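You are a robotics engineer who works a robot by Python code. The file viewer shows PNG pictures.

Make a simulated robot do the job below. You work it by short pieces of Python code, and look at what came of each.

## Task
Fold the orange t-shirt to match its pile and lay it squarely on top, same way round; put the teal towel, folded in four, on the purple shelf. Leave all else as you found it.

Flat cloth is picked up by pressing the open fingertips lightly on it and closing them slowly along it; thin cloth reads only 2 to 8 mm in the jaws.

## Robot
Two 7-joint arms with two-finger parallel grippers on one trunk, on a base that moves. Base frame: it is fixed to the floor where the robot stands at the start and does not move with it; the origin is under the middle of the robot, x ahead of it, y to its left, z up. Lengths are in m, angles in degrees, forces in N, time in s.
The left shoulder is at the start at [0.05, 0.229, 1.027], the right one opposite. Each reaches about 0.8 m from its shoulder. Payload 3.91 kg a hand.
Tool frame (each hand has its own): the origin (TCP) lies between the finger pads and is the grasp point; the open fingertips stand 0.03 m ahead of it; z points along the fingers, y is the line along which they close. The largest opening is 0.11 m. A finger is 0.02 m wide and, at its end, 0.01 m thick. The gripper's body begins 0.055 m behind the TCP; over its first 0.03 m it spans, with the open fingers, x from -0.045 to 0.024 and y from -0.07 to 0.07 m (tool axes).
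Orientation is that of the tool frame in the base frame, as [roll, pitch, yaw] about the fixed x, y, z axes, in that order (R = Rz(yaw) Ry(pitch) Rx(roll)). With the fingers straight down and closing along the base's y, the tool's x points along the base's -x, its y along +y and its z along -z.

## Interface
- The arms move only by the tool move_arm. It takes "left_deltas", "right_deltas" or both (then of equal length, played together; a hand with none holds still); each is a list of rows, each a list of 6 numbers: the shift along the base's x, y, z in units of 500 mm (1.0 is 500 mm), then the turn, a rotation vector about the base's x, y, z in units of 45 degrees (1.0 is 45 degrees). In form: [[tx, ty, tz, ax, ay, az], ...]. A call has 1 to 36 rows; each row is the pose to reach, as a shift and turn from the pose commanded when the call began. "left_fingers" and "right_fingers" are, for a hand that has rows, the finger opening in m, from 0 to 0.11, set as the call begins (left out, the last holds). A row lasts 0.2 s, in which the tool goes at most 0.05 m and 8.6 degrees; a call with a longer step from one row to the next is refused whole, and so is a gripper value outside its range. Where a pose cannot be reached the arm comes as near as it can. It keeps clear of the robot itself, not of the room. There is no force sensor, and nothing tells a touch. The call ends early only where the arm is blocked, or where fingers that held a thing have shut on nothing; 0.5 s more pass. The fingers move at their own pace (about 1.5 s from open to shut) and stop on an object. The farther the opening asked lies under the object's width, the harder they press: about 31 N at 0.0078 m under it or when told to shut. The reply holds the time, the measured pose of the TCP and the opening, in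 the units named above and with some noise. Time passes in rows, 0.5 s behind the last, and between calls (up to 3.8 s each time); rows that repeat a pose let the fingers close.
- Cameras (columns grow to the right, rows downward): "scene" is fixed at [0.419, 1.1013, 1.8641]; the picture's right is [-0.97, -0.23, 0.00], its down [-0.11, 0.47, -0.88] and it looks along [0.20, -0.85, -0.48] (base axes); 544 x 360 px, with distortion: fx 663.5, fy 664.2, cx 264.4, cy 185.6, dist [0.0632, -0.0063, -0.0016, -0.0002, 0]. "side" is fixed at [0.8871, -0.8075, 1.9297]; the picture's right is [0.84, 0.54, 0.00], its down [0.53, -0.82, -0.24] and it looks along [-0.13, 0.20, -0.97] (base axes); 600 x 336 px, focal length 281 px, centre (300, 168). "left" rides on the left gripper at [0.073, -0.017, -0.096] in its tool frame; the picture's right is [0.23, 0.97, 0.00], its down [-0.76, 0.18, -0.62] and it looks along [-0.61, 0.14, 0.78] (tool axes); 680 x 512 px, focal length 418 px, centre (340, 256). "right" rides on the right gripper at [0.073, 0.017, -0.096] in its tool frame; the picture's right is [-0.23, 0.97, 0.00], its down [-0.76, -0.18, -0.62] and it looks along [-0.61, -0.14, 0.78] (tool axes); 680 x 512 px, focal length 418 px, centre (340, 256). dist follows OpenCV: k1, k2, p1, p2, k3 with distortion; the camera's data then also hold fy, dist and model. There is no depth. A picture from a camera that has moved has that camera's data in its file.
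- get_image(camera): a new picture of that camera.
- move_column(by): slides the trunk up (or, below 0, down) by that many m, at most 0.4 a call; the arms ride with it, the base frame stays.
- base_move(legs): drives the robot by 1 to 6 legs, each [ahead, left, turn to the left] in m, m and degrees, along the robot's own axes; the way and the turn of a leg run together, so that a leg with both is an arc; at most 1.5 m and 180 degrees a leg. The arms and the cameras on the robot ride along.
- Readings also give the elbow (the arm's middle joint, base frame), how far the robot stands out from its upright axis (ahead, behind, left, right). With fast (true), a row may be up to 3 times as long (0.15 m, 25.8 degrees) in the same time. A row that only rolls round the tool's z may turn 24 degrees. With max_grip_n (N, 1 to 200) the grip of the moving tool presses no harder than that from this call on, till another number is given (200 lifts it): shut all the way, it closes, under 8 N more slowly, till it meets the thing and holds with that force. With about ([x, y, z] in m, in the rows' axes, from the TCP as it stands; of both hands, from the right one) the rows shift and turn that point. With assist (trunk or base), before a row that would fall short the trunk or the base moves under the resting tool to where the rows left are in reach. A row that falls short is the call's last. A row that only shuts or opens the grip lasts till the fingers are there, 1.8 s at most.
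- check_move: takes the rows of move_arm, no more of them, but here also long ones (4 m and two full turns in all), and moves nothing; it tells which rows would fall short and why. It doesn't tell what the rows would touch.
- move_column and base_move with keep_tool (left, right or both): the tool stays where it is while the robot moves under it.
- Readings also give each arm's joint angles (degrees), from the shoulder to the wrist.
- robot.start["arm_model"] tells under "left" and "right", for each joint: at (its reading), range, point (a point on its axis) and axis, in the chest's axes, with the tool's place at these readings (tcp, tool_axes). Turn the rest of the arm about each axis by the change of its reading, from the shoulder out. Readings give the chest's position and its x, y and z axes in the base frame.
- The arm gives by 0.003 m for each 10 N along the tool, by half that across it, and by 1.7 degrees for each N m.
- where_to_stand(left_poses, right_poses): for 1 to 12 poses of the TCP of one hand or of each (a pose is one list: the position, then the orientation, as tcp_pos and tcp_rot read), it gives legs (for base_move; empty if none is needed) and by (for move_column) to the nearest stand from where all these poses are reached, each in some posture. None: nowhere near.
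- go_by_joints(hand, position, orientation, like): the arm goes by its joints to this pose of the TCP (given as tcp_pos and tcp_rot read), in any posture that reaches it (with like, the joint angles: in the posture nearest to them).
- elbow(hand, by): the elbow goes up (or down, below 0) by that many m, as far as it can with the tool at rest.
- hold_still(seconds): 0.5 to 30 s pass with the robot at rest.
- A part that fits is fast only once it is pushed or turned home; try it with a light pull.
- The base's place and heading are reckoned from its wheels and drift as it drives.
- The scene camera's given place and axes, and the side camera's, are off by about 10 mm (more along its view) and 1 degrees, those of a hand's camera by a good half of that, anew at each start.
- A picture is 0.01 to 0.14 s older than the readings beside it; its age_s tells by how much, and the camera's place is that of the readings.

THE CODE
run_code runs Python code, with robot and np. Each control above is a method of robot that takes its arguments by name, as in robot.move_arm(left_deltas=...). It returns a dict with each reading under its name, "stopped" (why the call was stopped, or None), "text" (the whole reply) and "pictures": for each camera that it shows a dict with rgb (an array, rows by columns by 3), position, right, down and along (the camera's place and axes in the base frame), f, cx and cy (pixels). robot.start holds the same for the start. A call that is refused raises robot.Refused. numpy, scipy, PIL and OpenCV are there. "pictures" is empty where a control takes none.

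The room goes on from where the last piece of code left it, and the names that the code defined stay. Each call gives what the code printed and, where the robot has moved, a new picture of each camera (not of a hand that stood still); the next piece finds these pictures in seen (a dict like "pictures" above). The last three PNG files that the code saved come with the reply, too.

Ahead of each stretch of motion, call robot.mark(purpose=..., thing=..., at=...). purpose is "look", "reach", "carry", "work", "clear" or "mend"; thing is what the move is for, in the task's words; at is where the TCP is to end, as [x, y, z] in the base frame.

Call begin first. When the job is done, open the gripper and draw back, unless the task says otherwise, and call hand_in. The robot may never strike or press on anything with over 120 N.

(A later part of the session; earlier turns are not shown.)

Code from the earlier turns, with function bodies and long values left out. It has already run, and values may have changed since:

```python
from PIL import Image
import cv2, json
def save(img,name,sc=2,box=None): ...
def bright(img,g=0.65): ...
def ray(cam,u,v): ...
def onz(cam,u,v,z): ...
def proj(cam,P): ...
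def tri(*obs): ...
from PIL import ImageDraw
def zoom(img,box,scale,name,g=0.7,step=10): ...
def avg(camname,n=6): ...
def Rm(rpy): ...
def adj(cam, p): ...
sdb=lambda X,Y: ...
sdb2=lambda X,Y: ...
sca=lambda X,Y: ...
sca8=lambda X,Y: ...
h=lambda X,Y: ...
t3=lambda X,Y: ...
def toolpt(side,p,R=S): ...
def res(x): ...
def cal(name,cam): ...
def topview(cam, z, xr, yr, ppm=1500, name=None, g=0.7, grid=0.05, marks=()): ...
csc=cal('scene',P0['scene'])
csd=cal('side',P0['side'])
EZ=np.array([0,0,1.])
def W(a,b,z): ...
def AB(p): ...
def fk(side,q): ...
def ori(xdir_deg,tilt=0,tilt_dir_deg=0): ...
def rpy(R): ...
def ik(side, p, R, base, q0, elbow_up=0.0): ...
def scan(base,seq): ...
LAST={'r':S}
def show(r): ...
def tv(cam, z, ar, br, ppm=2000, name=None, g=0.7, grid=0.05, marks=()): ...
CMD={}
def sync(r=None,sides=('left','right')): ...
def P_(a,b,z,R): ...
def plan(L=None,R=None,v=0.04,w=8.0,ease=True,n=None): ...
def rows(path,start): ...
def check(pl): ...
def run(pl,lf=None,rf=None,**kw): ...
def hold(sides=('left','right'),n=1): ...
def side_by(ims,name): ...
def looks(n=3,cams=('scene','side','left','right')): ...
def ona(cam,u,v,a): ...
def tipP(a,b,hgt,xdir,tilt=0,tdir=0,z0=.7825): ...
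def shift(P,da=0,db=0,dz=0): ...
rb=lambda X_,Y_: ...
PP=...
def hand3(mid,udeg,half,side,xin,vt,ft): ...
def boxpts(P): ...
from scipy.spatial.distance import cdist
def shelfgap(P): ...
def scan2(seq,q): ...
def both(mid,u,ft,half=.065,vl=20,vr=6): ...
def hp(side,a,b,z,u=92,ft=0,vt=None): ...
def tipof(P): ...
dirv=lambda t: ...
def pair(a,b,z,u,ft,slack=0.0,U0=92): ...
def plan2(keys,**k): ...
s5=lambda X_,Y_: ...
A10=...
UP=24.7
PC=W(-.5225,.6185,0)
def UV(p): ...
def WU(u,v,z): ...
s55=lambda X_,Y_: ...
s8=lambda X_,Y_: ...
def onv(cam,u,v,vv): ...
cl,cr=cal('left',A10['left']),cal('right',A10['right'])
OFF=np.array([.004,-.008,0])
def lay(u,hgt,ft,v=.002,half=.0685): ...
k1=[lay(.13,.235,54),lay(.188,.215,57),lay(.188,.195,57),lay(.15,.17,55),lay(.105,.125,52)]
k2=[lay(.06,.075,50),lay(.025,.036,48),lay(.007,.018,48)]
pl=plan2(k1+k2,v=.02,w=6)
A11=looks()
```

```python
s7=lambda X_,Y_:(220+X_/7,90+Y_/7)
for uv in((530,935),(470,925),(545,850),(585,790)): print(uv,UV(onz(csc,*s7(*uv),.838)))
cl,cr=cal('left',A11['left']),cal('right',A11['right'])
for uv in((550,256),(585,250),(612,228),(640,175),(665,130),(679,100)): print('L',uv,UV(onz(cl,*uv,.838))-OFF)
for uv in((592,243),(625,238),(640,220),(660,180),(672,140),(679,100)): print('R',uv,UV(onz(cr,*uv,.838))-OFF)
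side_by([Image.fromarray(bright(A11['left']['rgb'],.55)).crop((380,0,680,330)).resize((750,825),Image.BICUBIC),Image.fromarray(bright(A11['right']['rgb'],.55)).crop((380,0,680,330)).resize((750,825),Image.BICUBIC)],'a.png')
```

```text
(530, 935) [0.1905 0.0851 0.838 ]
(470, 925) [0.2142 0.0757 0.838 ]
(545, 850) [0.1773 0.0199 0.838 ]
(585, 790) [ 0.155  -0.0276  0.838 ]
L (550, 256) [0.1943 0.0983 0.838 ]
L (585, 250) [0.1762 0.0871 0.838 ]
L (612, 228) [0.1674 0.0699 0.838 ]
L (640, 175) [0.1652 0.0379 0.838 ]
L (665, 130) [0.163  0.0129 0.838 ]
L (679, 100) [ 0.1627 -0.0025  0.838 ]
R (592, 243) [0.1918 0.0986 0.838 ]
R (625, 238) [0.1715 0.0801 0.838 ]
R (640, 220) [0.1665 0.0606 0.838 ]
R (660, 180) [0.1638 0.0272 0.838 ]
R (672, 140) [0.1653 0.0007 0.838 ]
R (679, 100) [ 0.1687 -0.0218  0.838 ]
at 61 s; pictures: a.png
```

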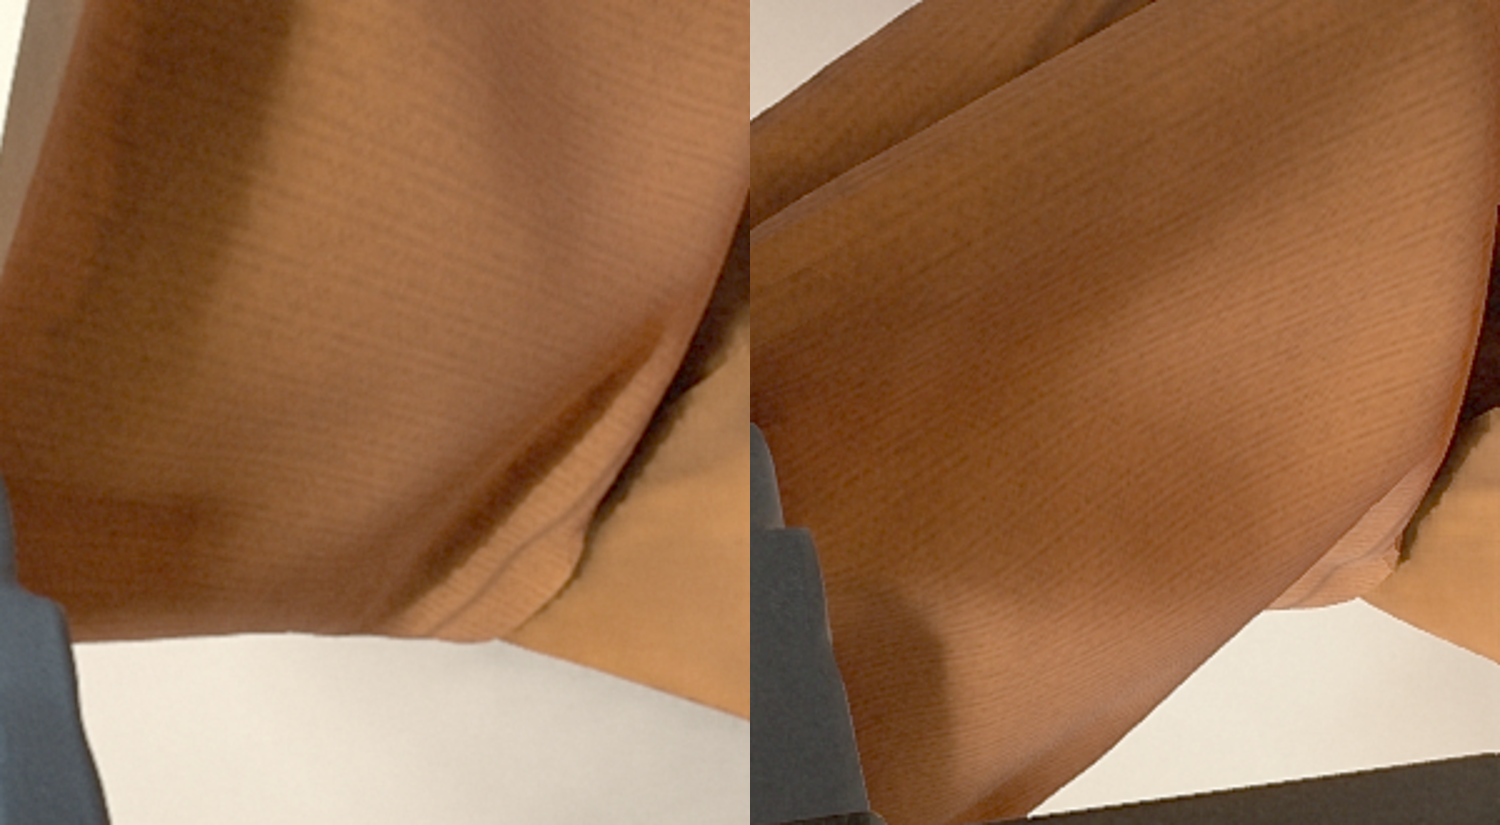

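```python
ka=[lay(.196,.222,59)]
print(shelfgap(shift(ka[0][1],.0056,-.007)))
robot.mark(purpose='mend',thing='orange t-shirt',at=ka[0][0][0].tolist())
r=run(plan2(ka,v=.012,w=6))
A11=looks(2); zoom(A11['scene']['rgb'],(220,90,420,260),7,'a.png',g=.55)
```

```text
0.0352966981788411
t 62.3 stopped None base [0.0886, -0.5919, -1.0] chest [0.0868, -0.5878, 1.1261]
  left ab [-0.3831  0.7482  1.0724] rot [-119.6, -10.3, -90.7] w 0.0069 q [99.7, 37.5, -94.8, 106.5, -140.8, 66.1, -1.0] el [-0.13  0.42  1.17]
  right ab [-0.5209  0.809   1.0733] rot [-120.9, 3.0, -68.3] w 0.0065 q [106.0, 26.0, -104.3, 88.8, -124.8, 41.3, 155.0] el [-0.87  0.54  1.2 ]
  err left [ 0.4 -0.2 -0.1] mm 0.2 deg
  err right [-0.5 -0.7 -0.1] mm 0.1 deg
at 63 s; pictures: scene, right, left, side, a.png
```

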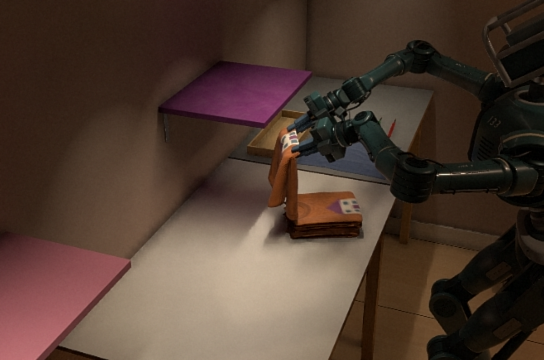

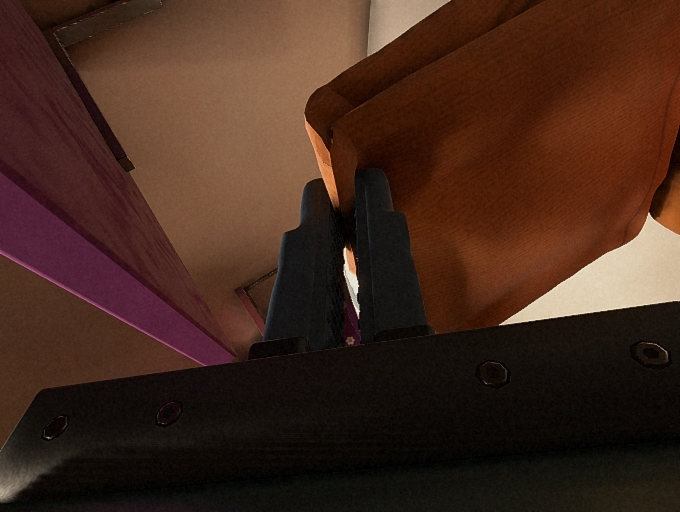

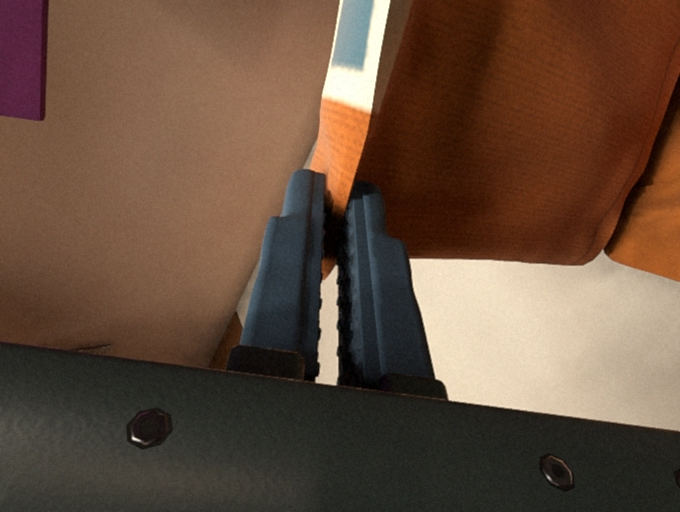

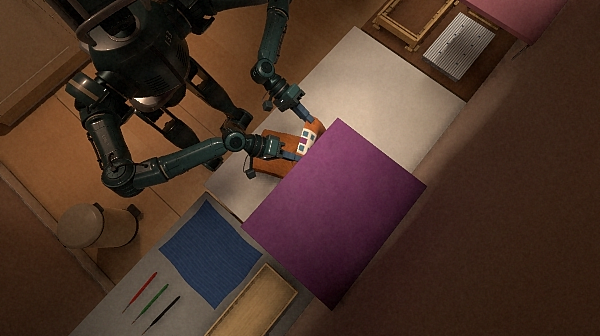

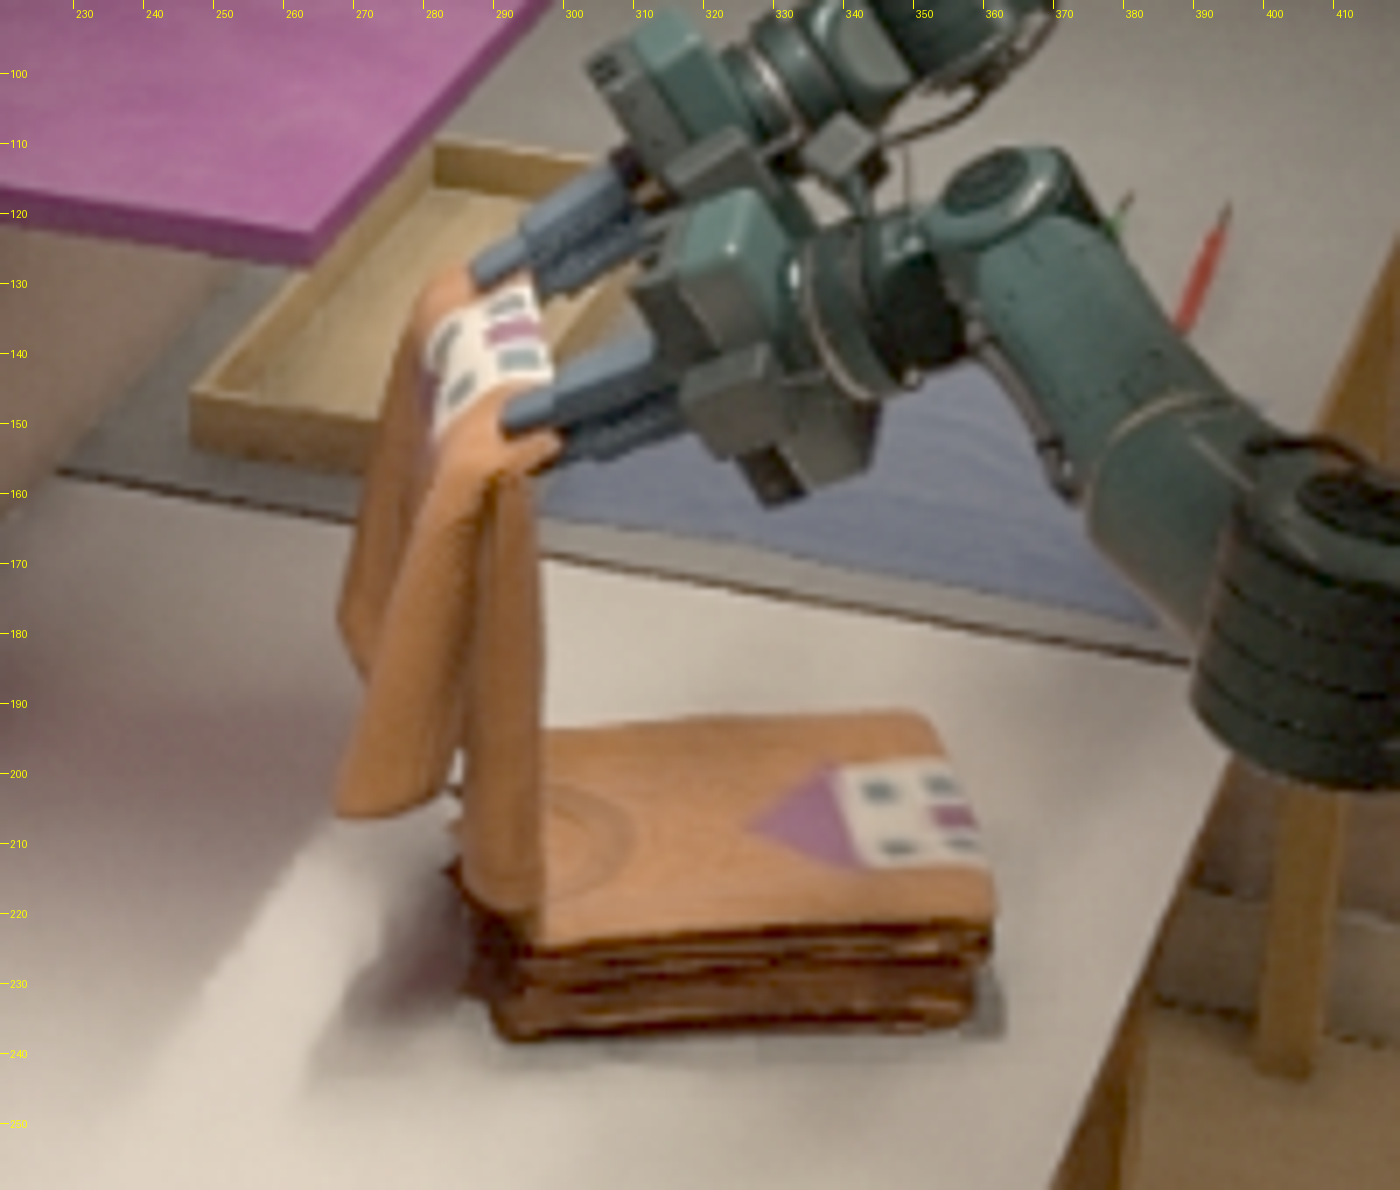

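```python
kb=[lay(.184,.205,58),lay(.148,.189,56),lay(.108,.157,54),lay(.068,.11,52)]
robot.mark(purpose='carry',thing='orange t-shirt',at=k2[-1][0][0].tolist())
r=run(plan2(kb,v=.018,w=6))
A11=looks(2); zoom(A11['scene']['rgb'],(220,90,420,260),7,'a.png',g=.55); zoom(A11['side']['rgb'],(200,80,340,200),9,'b.png')
```

```text
t 65.7 stopped None base [0.0886, -0.5919, -1.0] chest [0.0869, -0.5881, 1.1266]
  left ab [-0.4364  0.633   0.9636] rot [-125.9, -12.2, -89.5] w 0.0069 q [89.9, 35.0, -101.4, 126.8, -152.8, 80.8, 19.7] el [-0.14  0.43  1.12]
  right ab [-0.573   0.6947  0.9651] rot [-127.6, 3.6, -68.7] w 0.0065 q [80.6, 41.2, -88.2, 117.3, -143.9, 59.6, 158.8] el [-0.95  0.51  1.09]
  err left [-0.4 -0.7  0.2] mm 0.4 deg
  err right [-0.3 -0.2  0.7] mm 0.3 deg
at 66 s; pictures: scene, right, left, side, a.png, b.png
```

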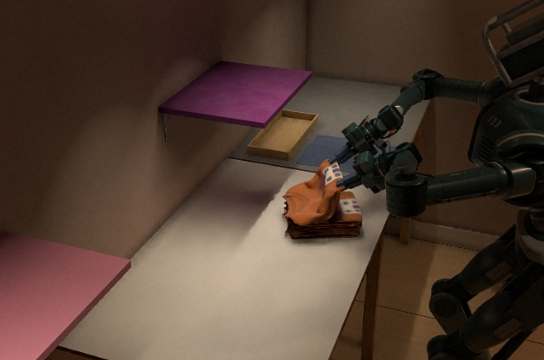

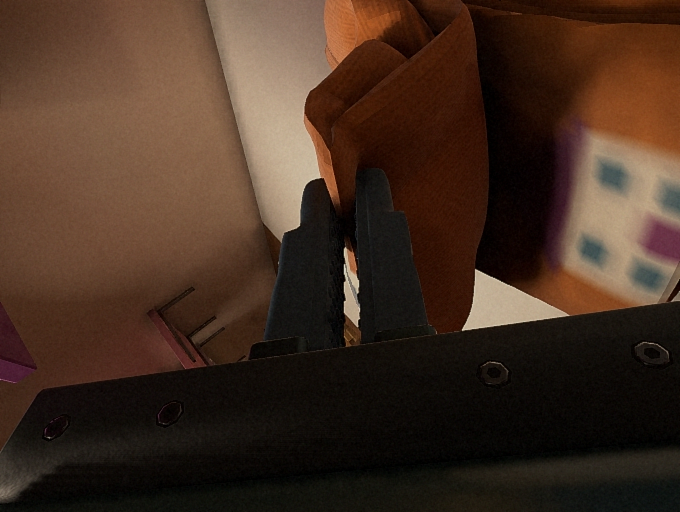

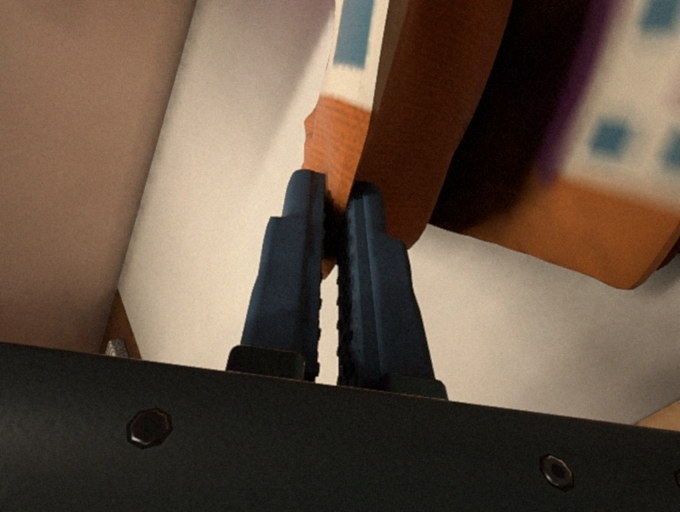

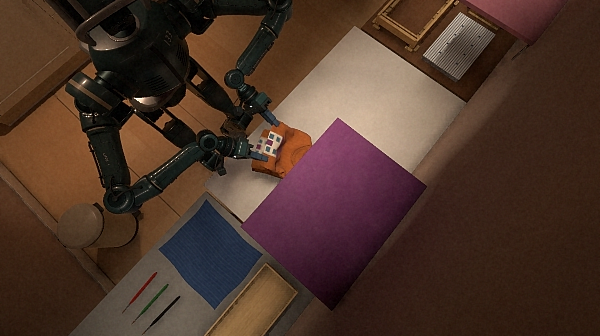

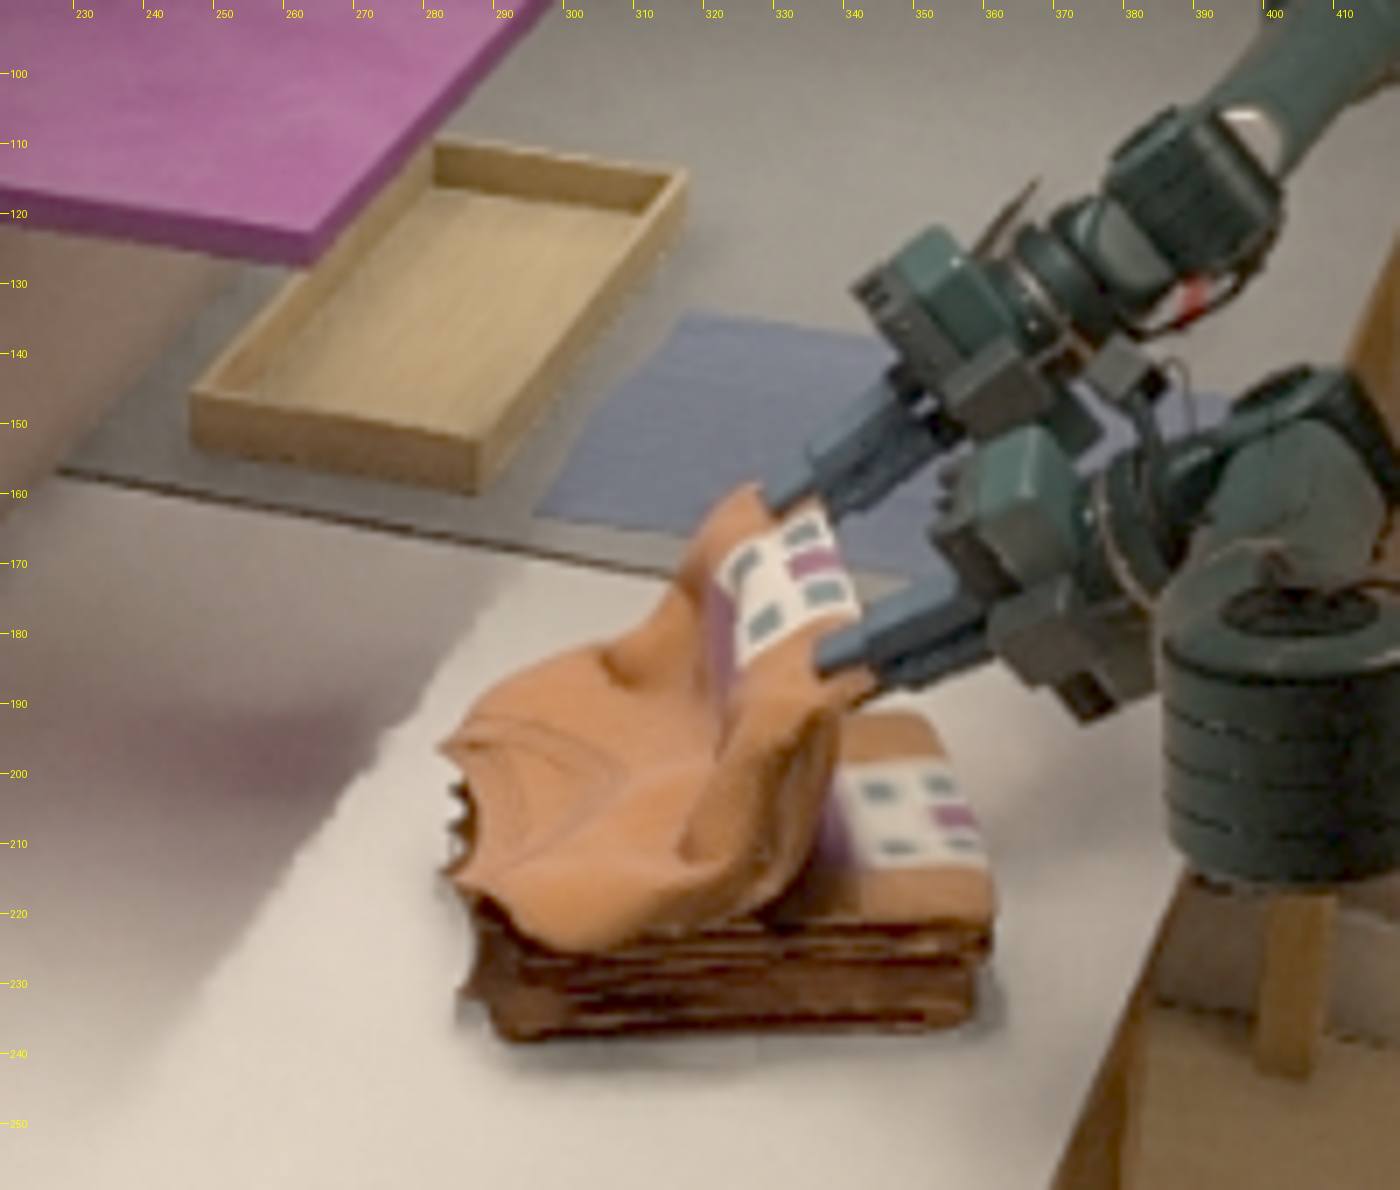

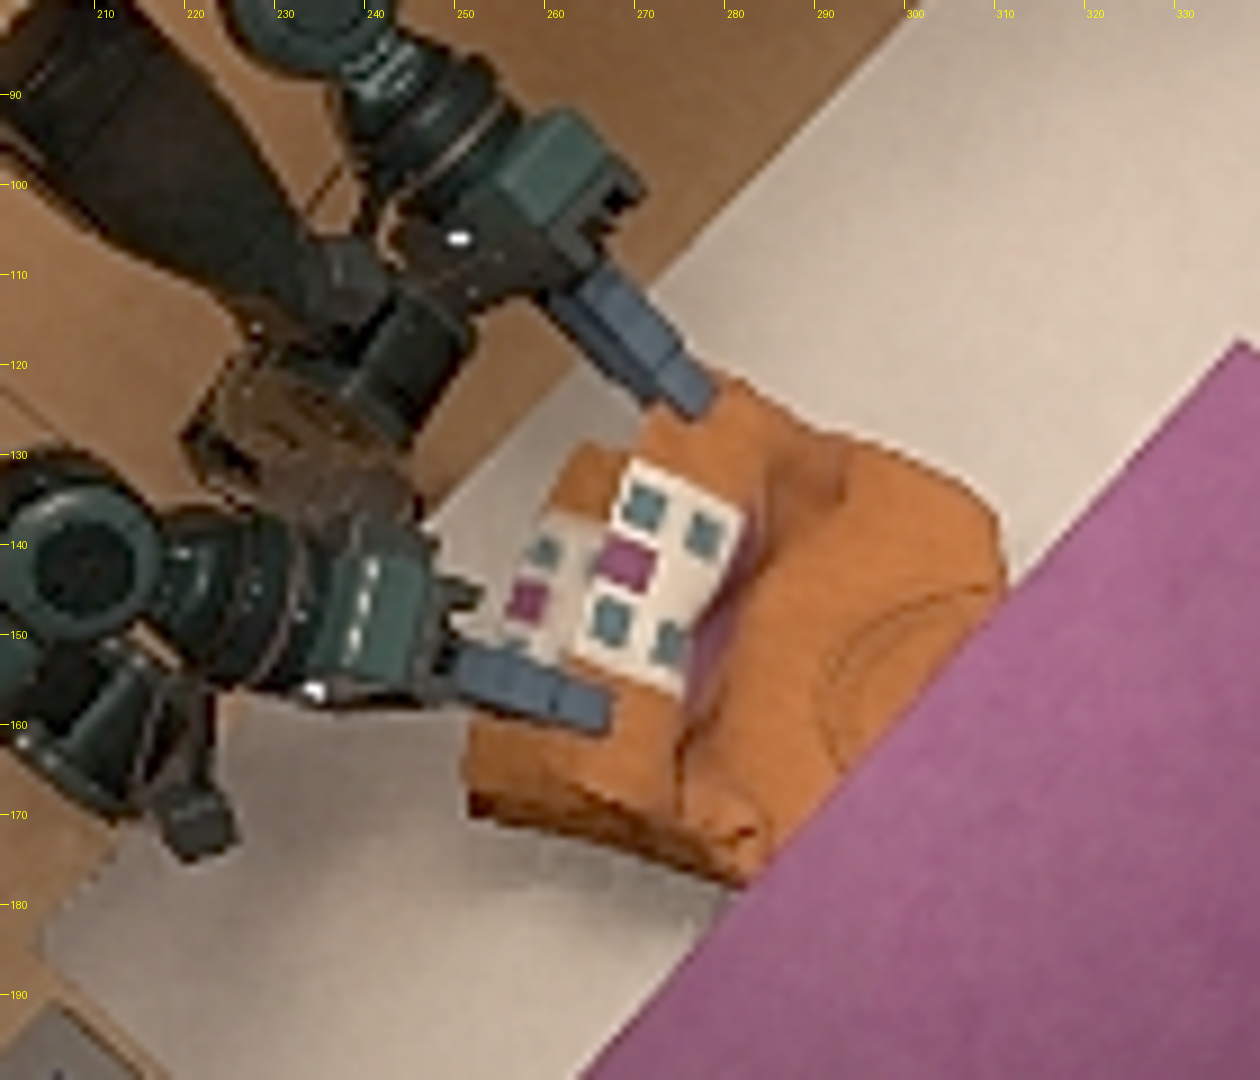

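```python
kb=[lay(.036,.066,50,v=.001),lay(.016,.038,48,v=0),lay(.006,.022,48,v=0)]
pl=plan2(kb,v=.016,w=6); r=check(pl)
if 'every row' in r['text']:
    r=run(pl)
    A12=looks(3); zoom(A12['scene']['rgb'],(260,140,420,260),8,'a.png',g=.55)
    def tvp(cam,z,name=None,ppm=3000,ur=(-.06,.26),vr=(-.15,.15),g=.65):
        H=int((ur[1]-ur[0])*ppm);Wd=int((vr[1]-vr[0])*ppm)
        Ug,Vg=np.meshgrid(ur[1]-(np.arange(H)+.5)/ppm,vr[1]-(np.arange(Wd)+.5)/ppm,indexing='ij')
        P=PC+Ug.reshape(-1,1)*dirv(UP)+Vg.reshape(-1,1)*dirv(UP+90)+z*EZ
        uv=(proj(cam,P)-.5).reshape(H,Wd,2).astype(np.float32)
        im=Image.fromarray(cv2.remap(bright(cam['rgb'],g),uv[...,0],uv[...,1],cv2.INTER_CUBIC)); d=ImageDraw.Draw(im)
        o=[(0,.0852),(-.013,0),(0,-.0852),(.1865,-.0863),(.2095,-.0386),(.185,.009),(.2069,.0562),(.188,.089),(0,.0852)]
        d.line([((vr[1]-v)*ppm,(ur[1]-u)*ppm) for u,v in o],fill=(0,255,0))
        if name: im.save(name)
        return im
    side_by([tvp(cal('side',A12['side']),.856,ppm=2500),tvp(cal('scene',A12['scene']),.856,ppm=2500)],'b.png')
```

```text
9 rows: every row is in reach
t 68.0 stopped None base [0.0886, -0.5919, -1.0] chest [0.0867, -0.5881, 1.1266]
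  left ab [-0.4635  0.5788  0.8773] rot [-130.1, -13.4, -88.4] w 0.0069 q [78.3, 29.6, -108.0, 128.6, -164.3, 86.3, 29.3] el [-0.17  0.44  1.06]
  right ab [-0.6004  0.6405  0.8786] rot [-131.6, 4.0, -68.8] w 0.0065 q [58.4, 45.8, -80.6, 124.2, -156.5, 62.2, 156.3] el [-0.97  0.47  1.01]
  err left [-0.3 -0.7  0.4] mm 0.3 deg
  err right [-0.3 -0.5  0.6] mm 0.3 deg
at 74 s; pictures: scene, right, left, side, a.png, b.png
```

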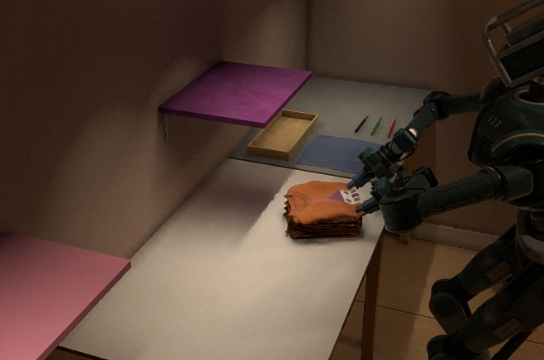

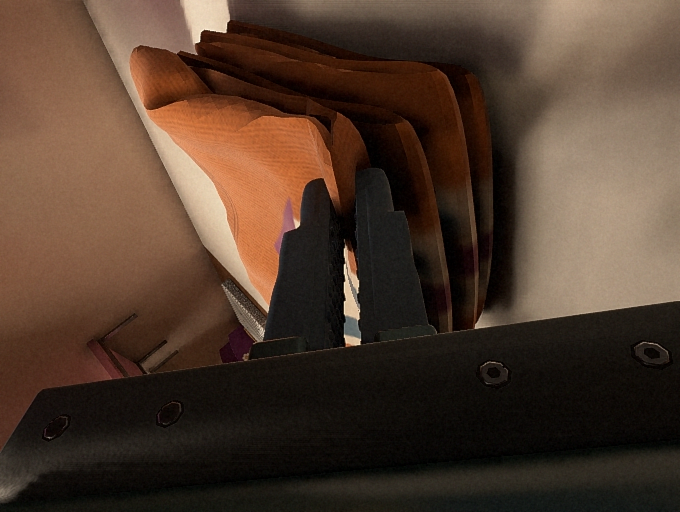

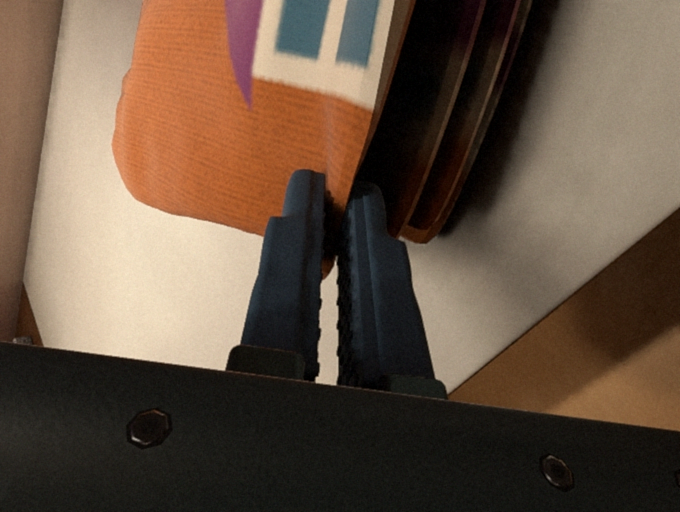

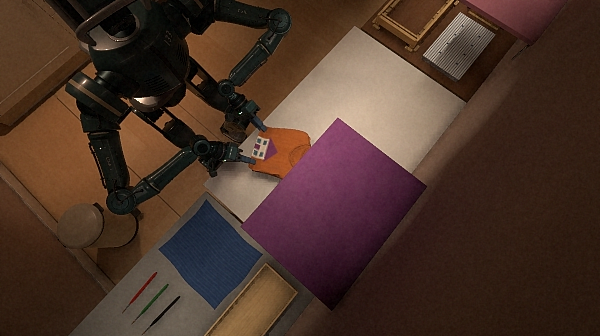

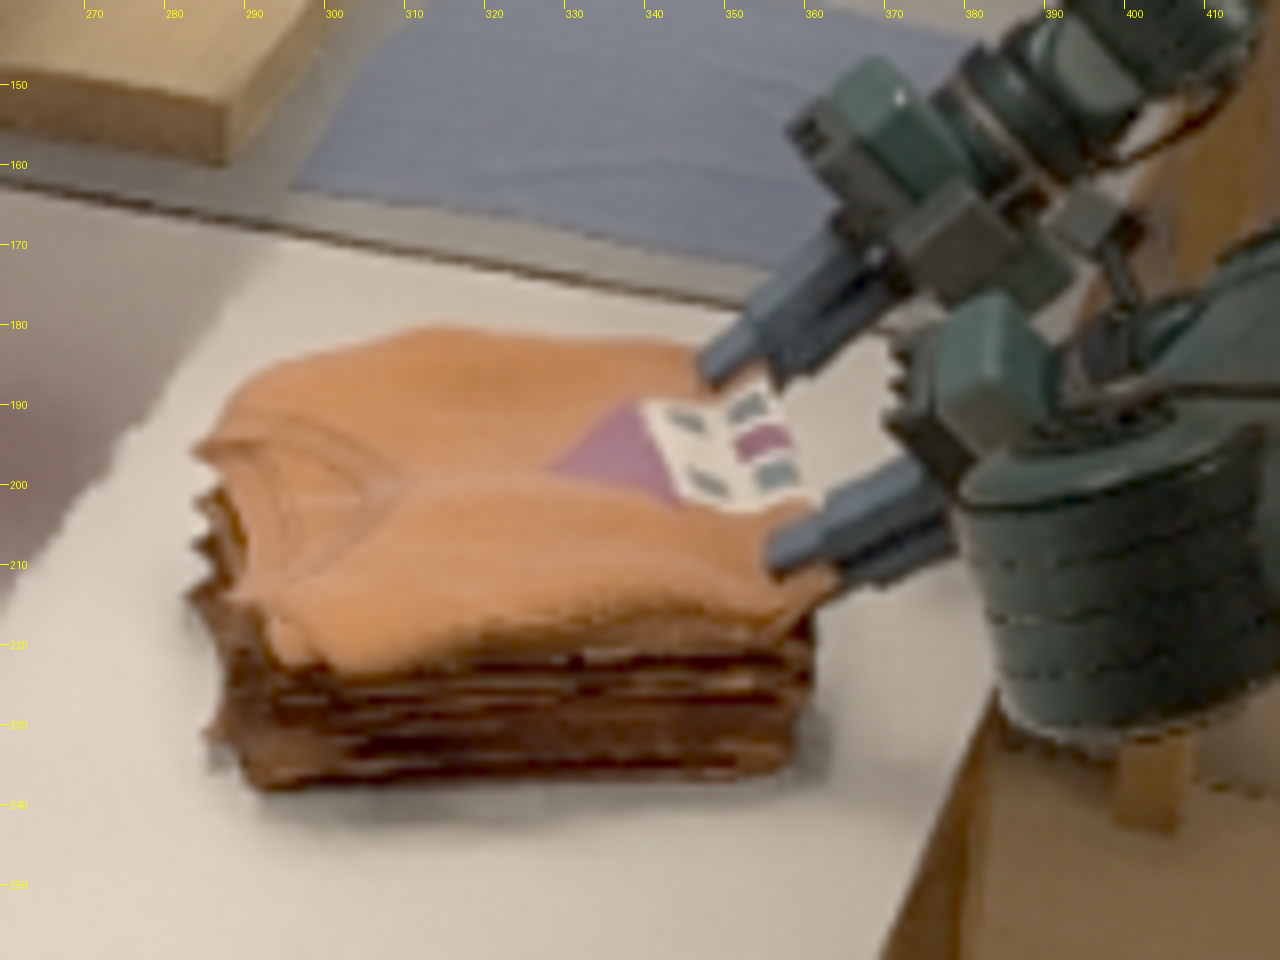

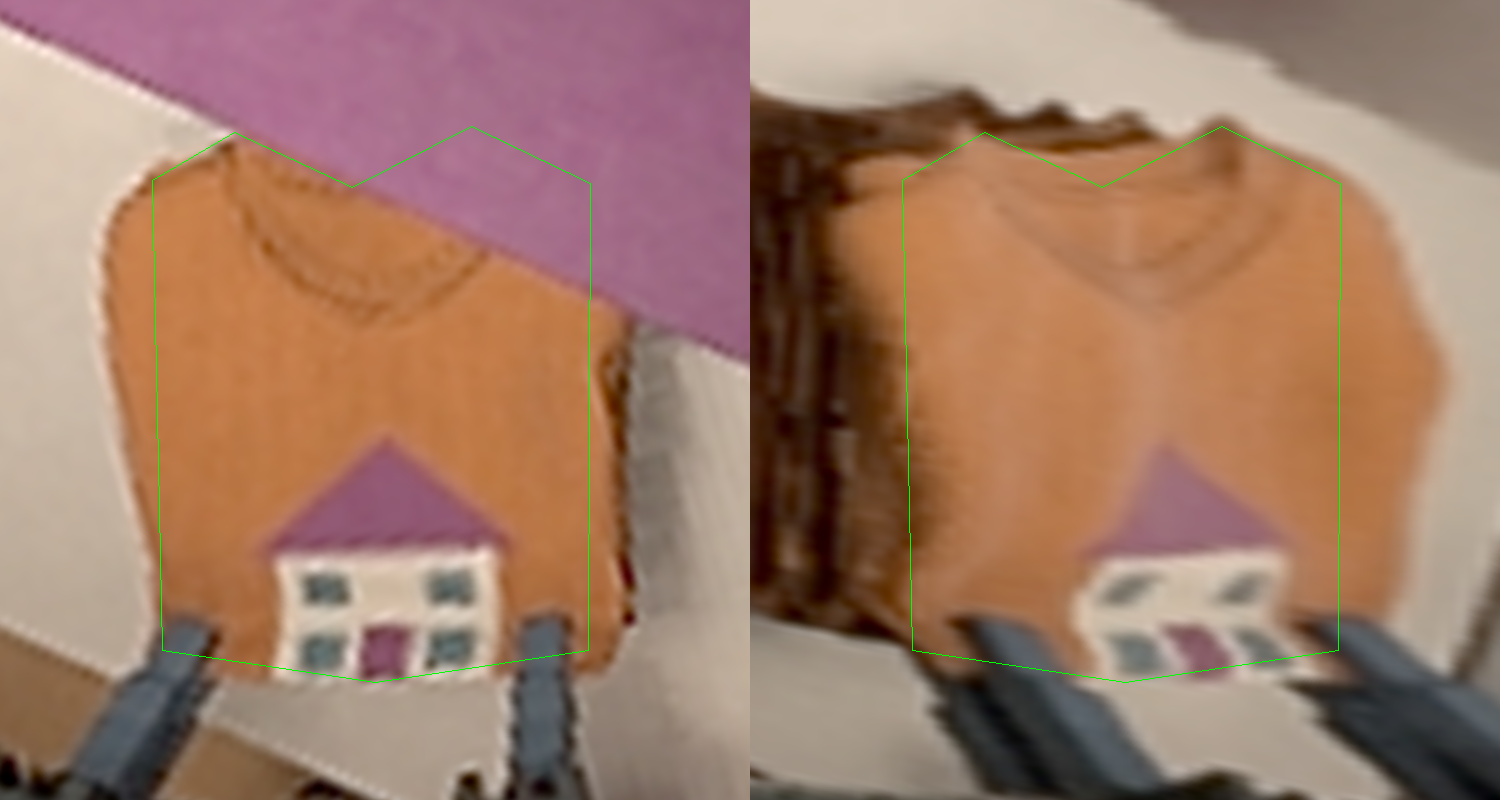

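```python
robot.mark(purpose='clear',thing='orange t-shirt',at=lay(-.04,.07,45)[0][0].tolist())
k=lay(.006,.023,48,v=0)
r=run({'left':[k[0]]*2,'right':[k[1]]*2},.032,.032)
kc=[lay(-.03,.030,44,v=0),lay(-.042,.075,34,v=0,half=.075),lay(-.02,.15,20,v=0,half=.09)]
pl=plan2(kc,v=.025,w=7); r=check(pl)
if 'every row' in r['text']:
    r=run(pl)
    A13=looks(3); zoom(A13['scene']['rgb'],(260,140,420,260),8,'a.png',g=.55)
    side_by([tvp(cal('side',A13['side']),.858,ppm=2500),tvp(cal('scene',A13['scene']),.858,ppm=2500)],'b.png')
```

```text
t 76.1 stopped None base [0.0886, -0.5919, -1.0] chest [0.0869, -0.5881, 1.1266]
  left ab [-0.4636  0.5789  0.8783] rot [-130.1, -13.4, -88.4] w 0.0319 q [78.4, 29.7, -107.9, 128.8, -164.1, 86.4, 29.1] el [-0.17  0.44  1.06]
  right ab [-0.6004  0.6405  0.8783] rot [-131.7, 4.0, -68.9] w 0.0325 q [58.5, 45.8, -80.7, 124.2, -156.4, 62.3, 156.3] el [-0.97  0.47  1.01]
  err left [-0.2 -0.8  0.4] mm 0.3 deg
  err right [-0.3 -0.5 -0.7] mm 0.1 deg
9 rows: every row is in reach
t 78.4 stopped None base [0.0886, -0.5919, -1.0] chest [0.0868, -0.5882, 1.1268]
  left ab [-0.4504  0.5563  1.0131] rot [-158.7, -18.8, -80.6] w 0.0319 q [90.9, 39.5, -79.3, 128.9, -106.8, 84.3, 13.5] el [-0.13  0.42  1.14]
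  right ab [-0.626   0.6368  1.0147] rot [-159.7, 5.7, -71.0] w 0.0325 q [82.0, 41.0, -67.9, 114.1, -101.3, 90.7, 141.2] el [-0.95  0.51  1.1 ]
  err left [-0.5 -1.   0.6] mm 0.1 deg
  err right [-0.3 -0.7  0.7] mm 0.4 deg
at 78 s; pictures: scene, right, left, side, a.png, b.png
```

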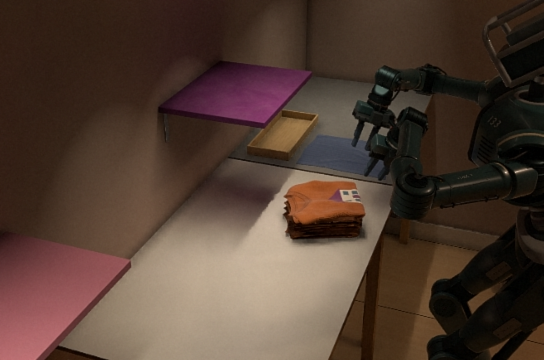

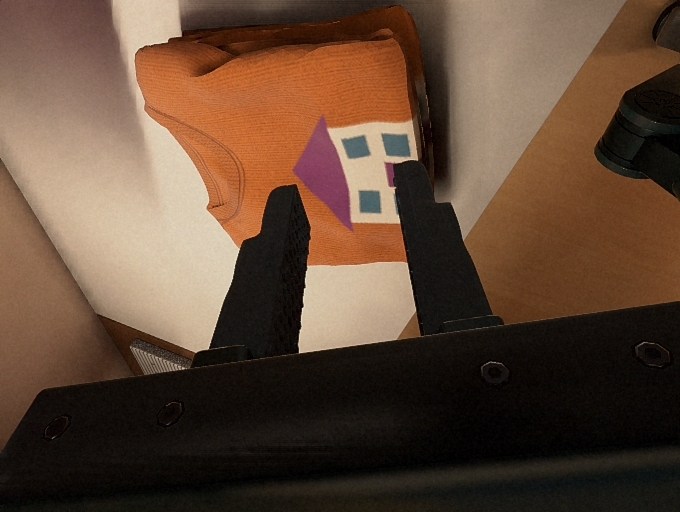

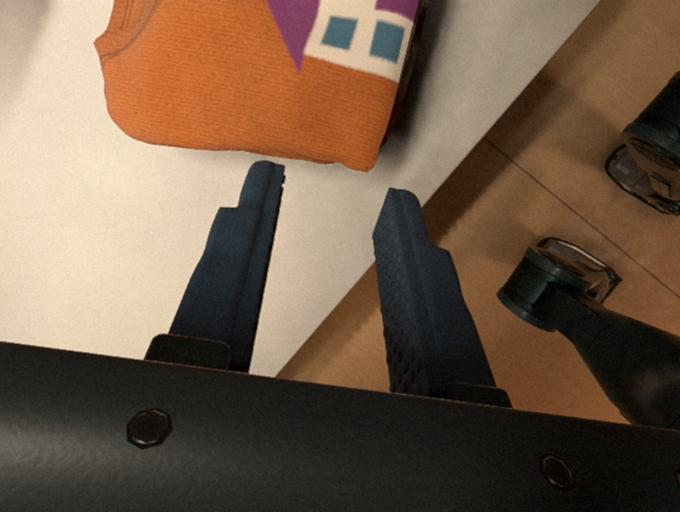

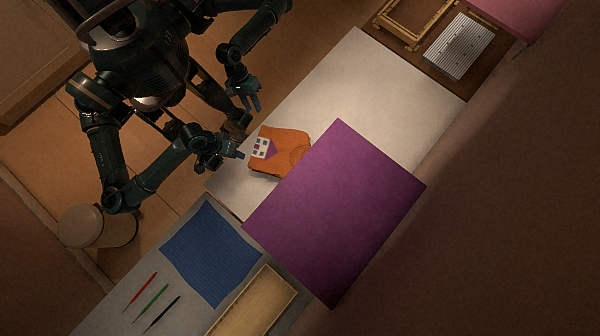

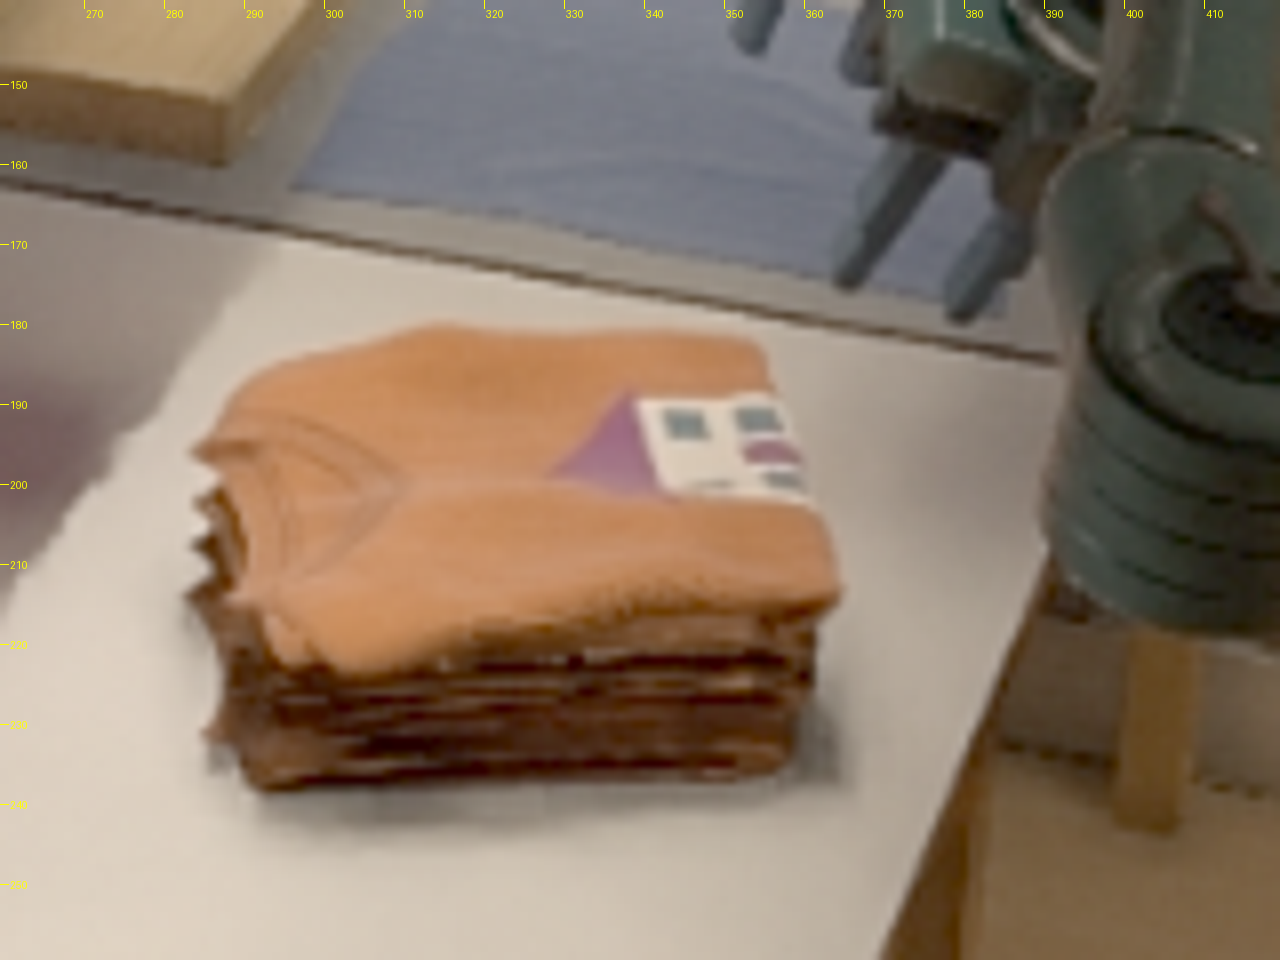

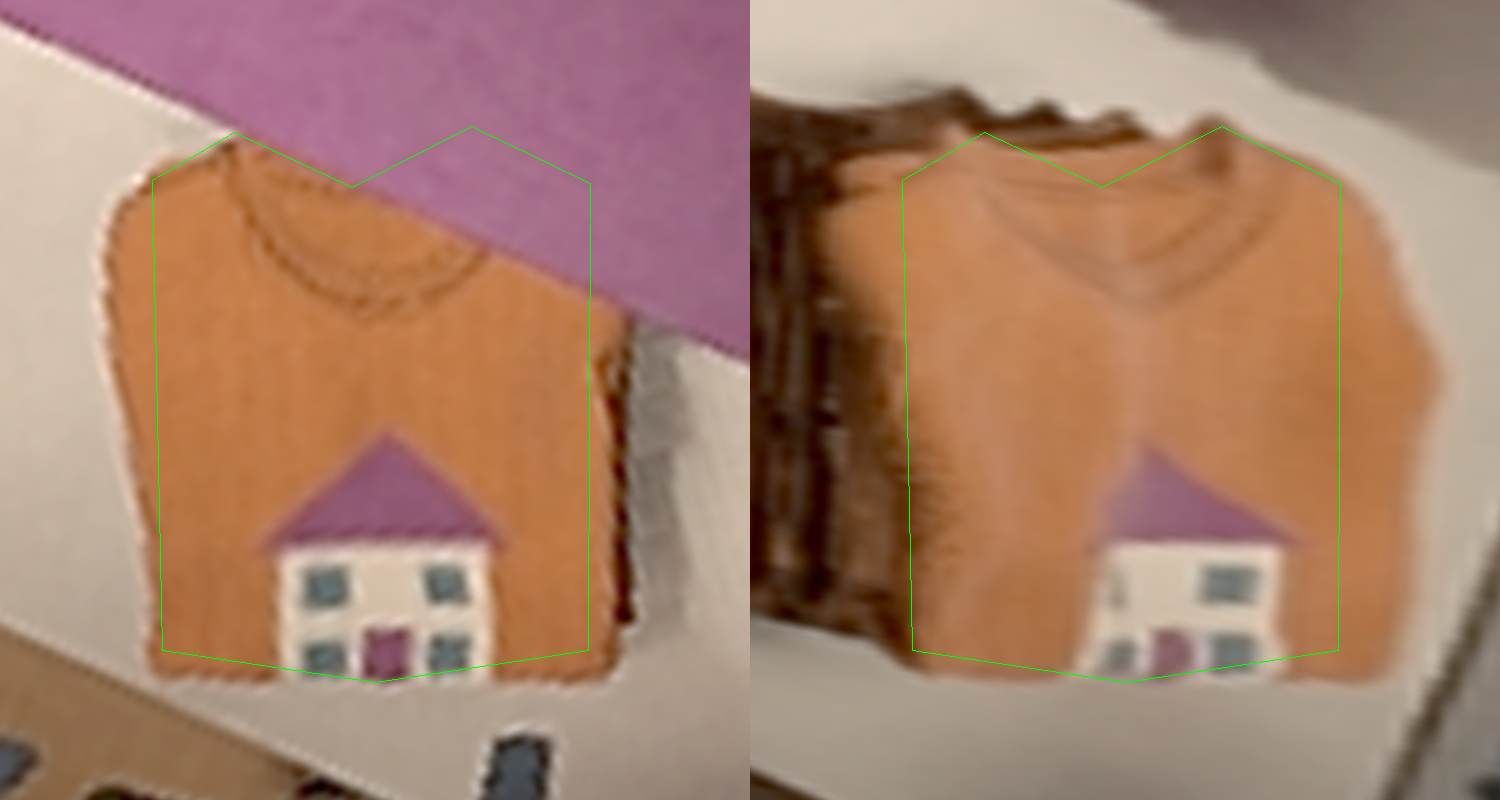

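```python
s8=lambda X_,Y_:(260+X_/8,140+Y_/8)
for uv in((440,324),(600,332),(740,337),(280,362)): print('right ridge',onv(csc,*s8(*uv),-.08))
for uv in((360,672),(500,630),(650,595),(830,600)): print('left edge',onv(csc,*s8(*uv),.1 if uv[0]<550 else .09))
cr=cal('right',A13['right']); cl=cal('left',A13['left'])
for n,a,b in(('roof',(553,470),(292.5,173)),('w_ur',(686,425),(356,147)),('w_lr',(758,419),(396,145)),('neckL',(222,597),(207,208)),('neckR',(192,452),(144,108)),('nearR',(760,345),(396,41))):
    c2=dict(cr); c2['position']=cr['position']-(OFF[0]*dirv(UP)+OFF[1]*dirv(UP+90))
    p,e=tri((csc,*s8(*a)),(c2,*b)); print(n,UV(p),np.round(e,4))
zoom(A13['right']['rgb'],(100,0,460,290),4,'a.png',g=.6,step=50)
side_by([tvp(cr,.862,ppm=2500),tvp(cl,.862,ppm=2500)],'b.png')
```

```text
right ridge [ 0.115  -0.08    0.8841]
right ridge [ 0.0534 -0.08    0.878 ]
right ridge [-0.0006 -0.08    0.8734]
right ridge [ 0.1759 -0.08    0.8702]
left edge [0.1657 0.1    0.8449]
left edge [0.1164 0.1    0.8601]
left edge [0.0616 0.09   0.8658]
left edge [-0.003   0.09    0.8607]
roof [ 0.082  -0.0093  0.8602] [0.0008 0.0008]
w_ur [ 0.0265 -0.033   0.8625] [0.0011 0.0011]
w_lr [-0.0013 -0.0345  0.8631] [0.0014 0.0014]
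neckL [0.2082 0.0461 0.8433] [0.0019 0.0019]
neckR [ 0.2114 -0.0608  0.8436] [0.0004 0.0004]
nearR [-0.0112 -0.0965  0.8606] [0.001 0.001]
at 78 s; pictures: a.png, b.png
```

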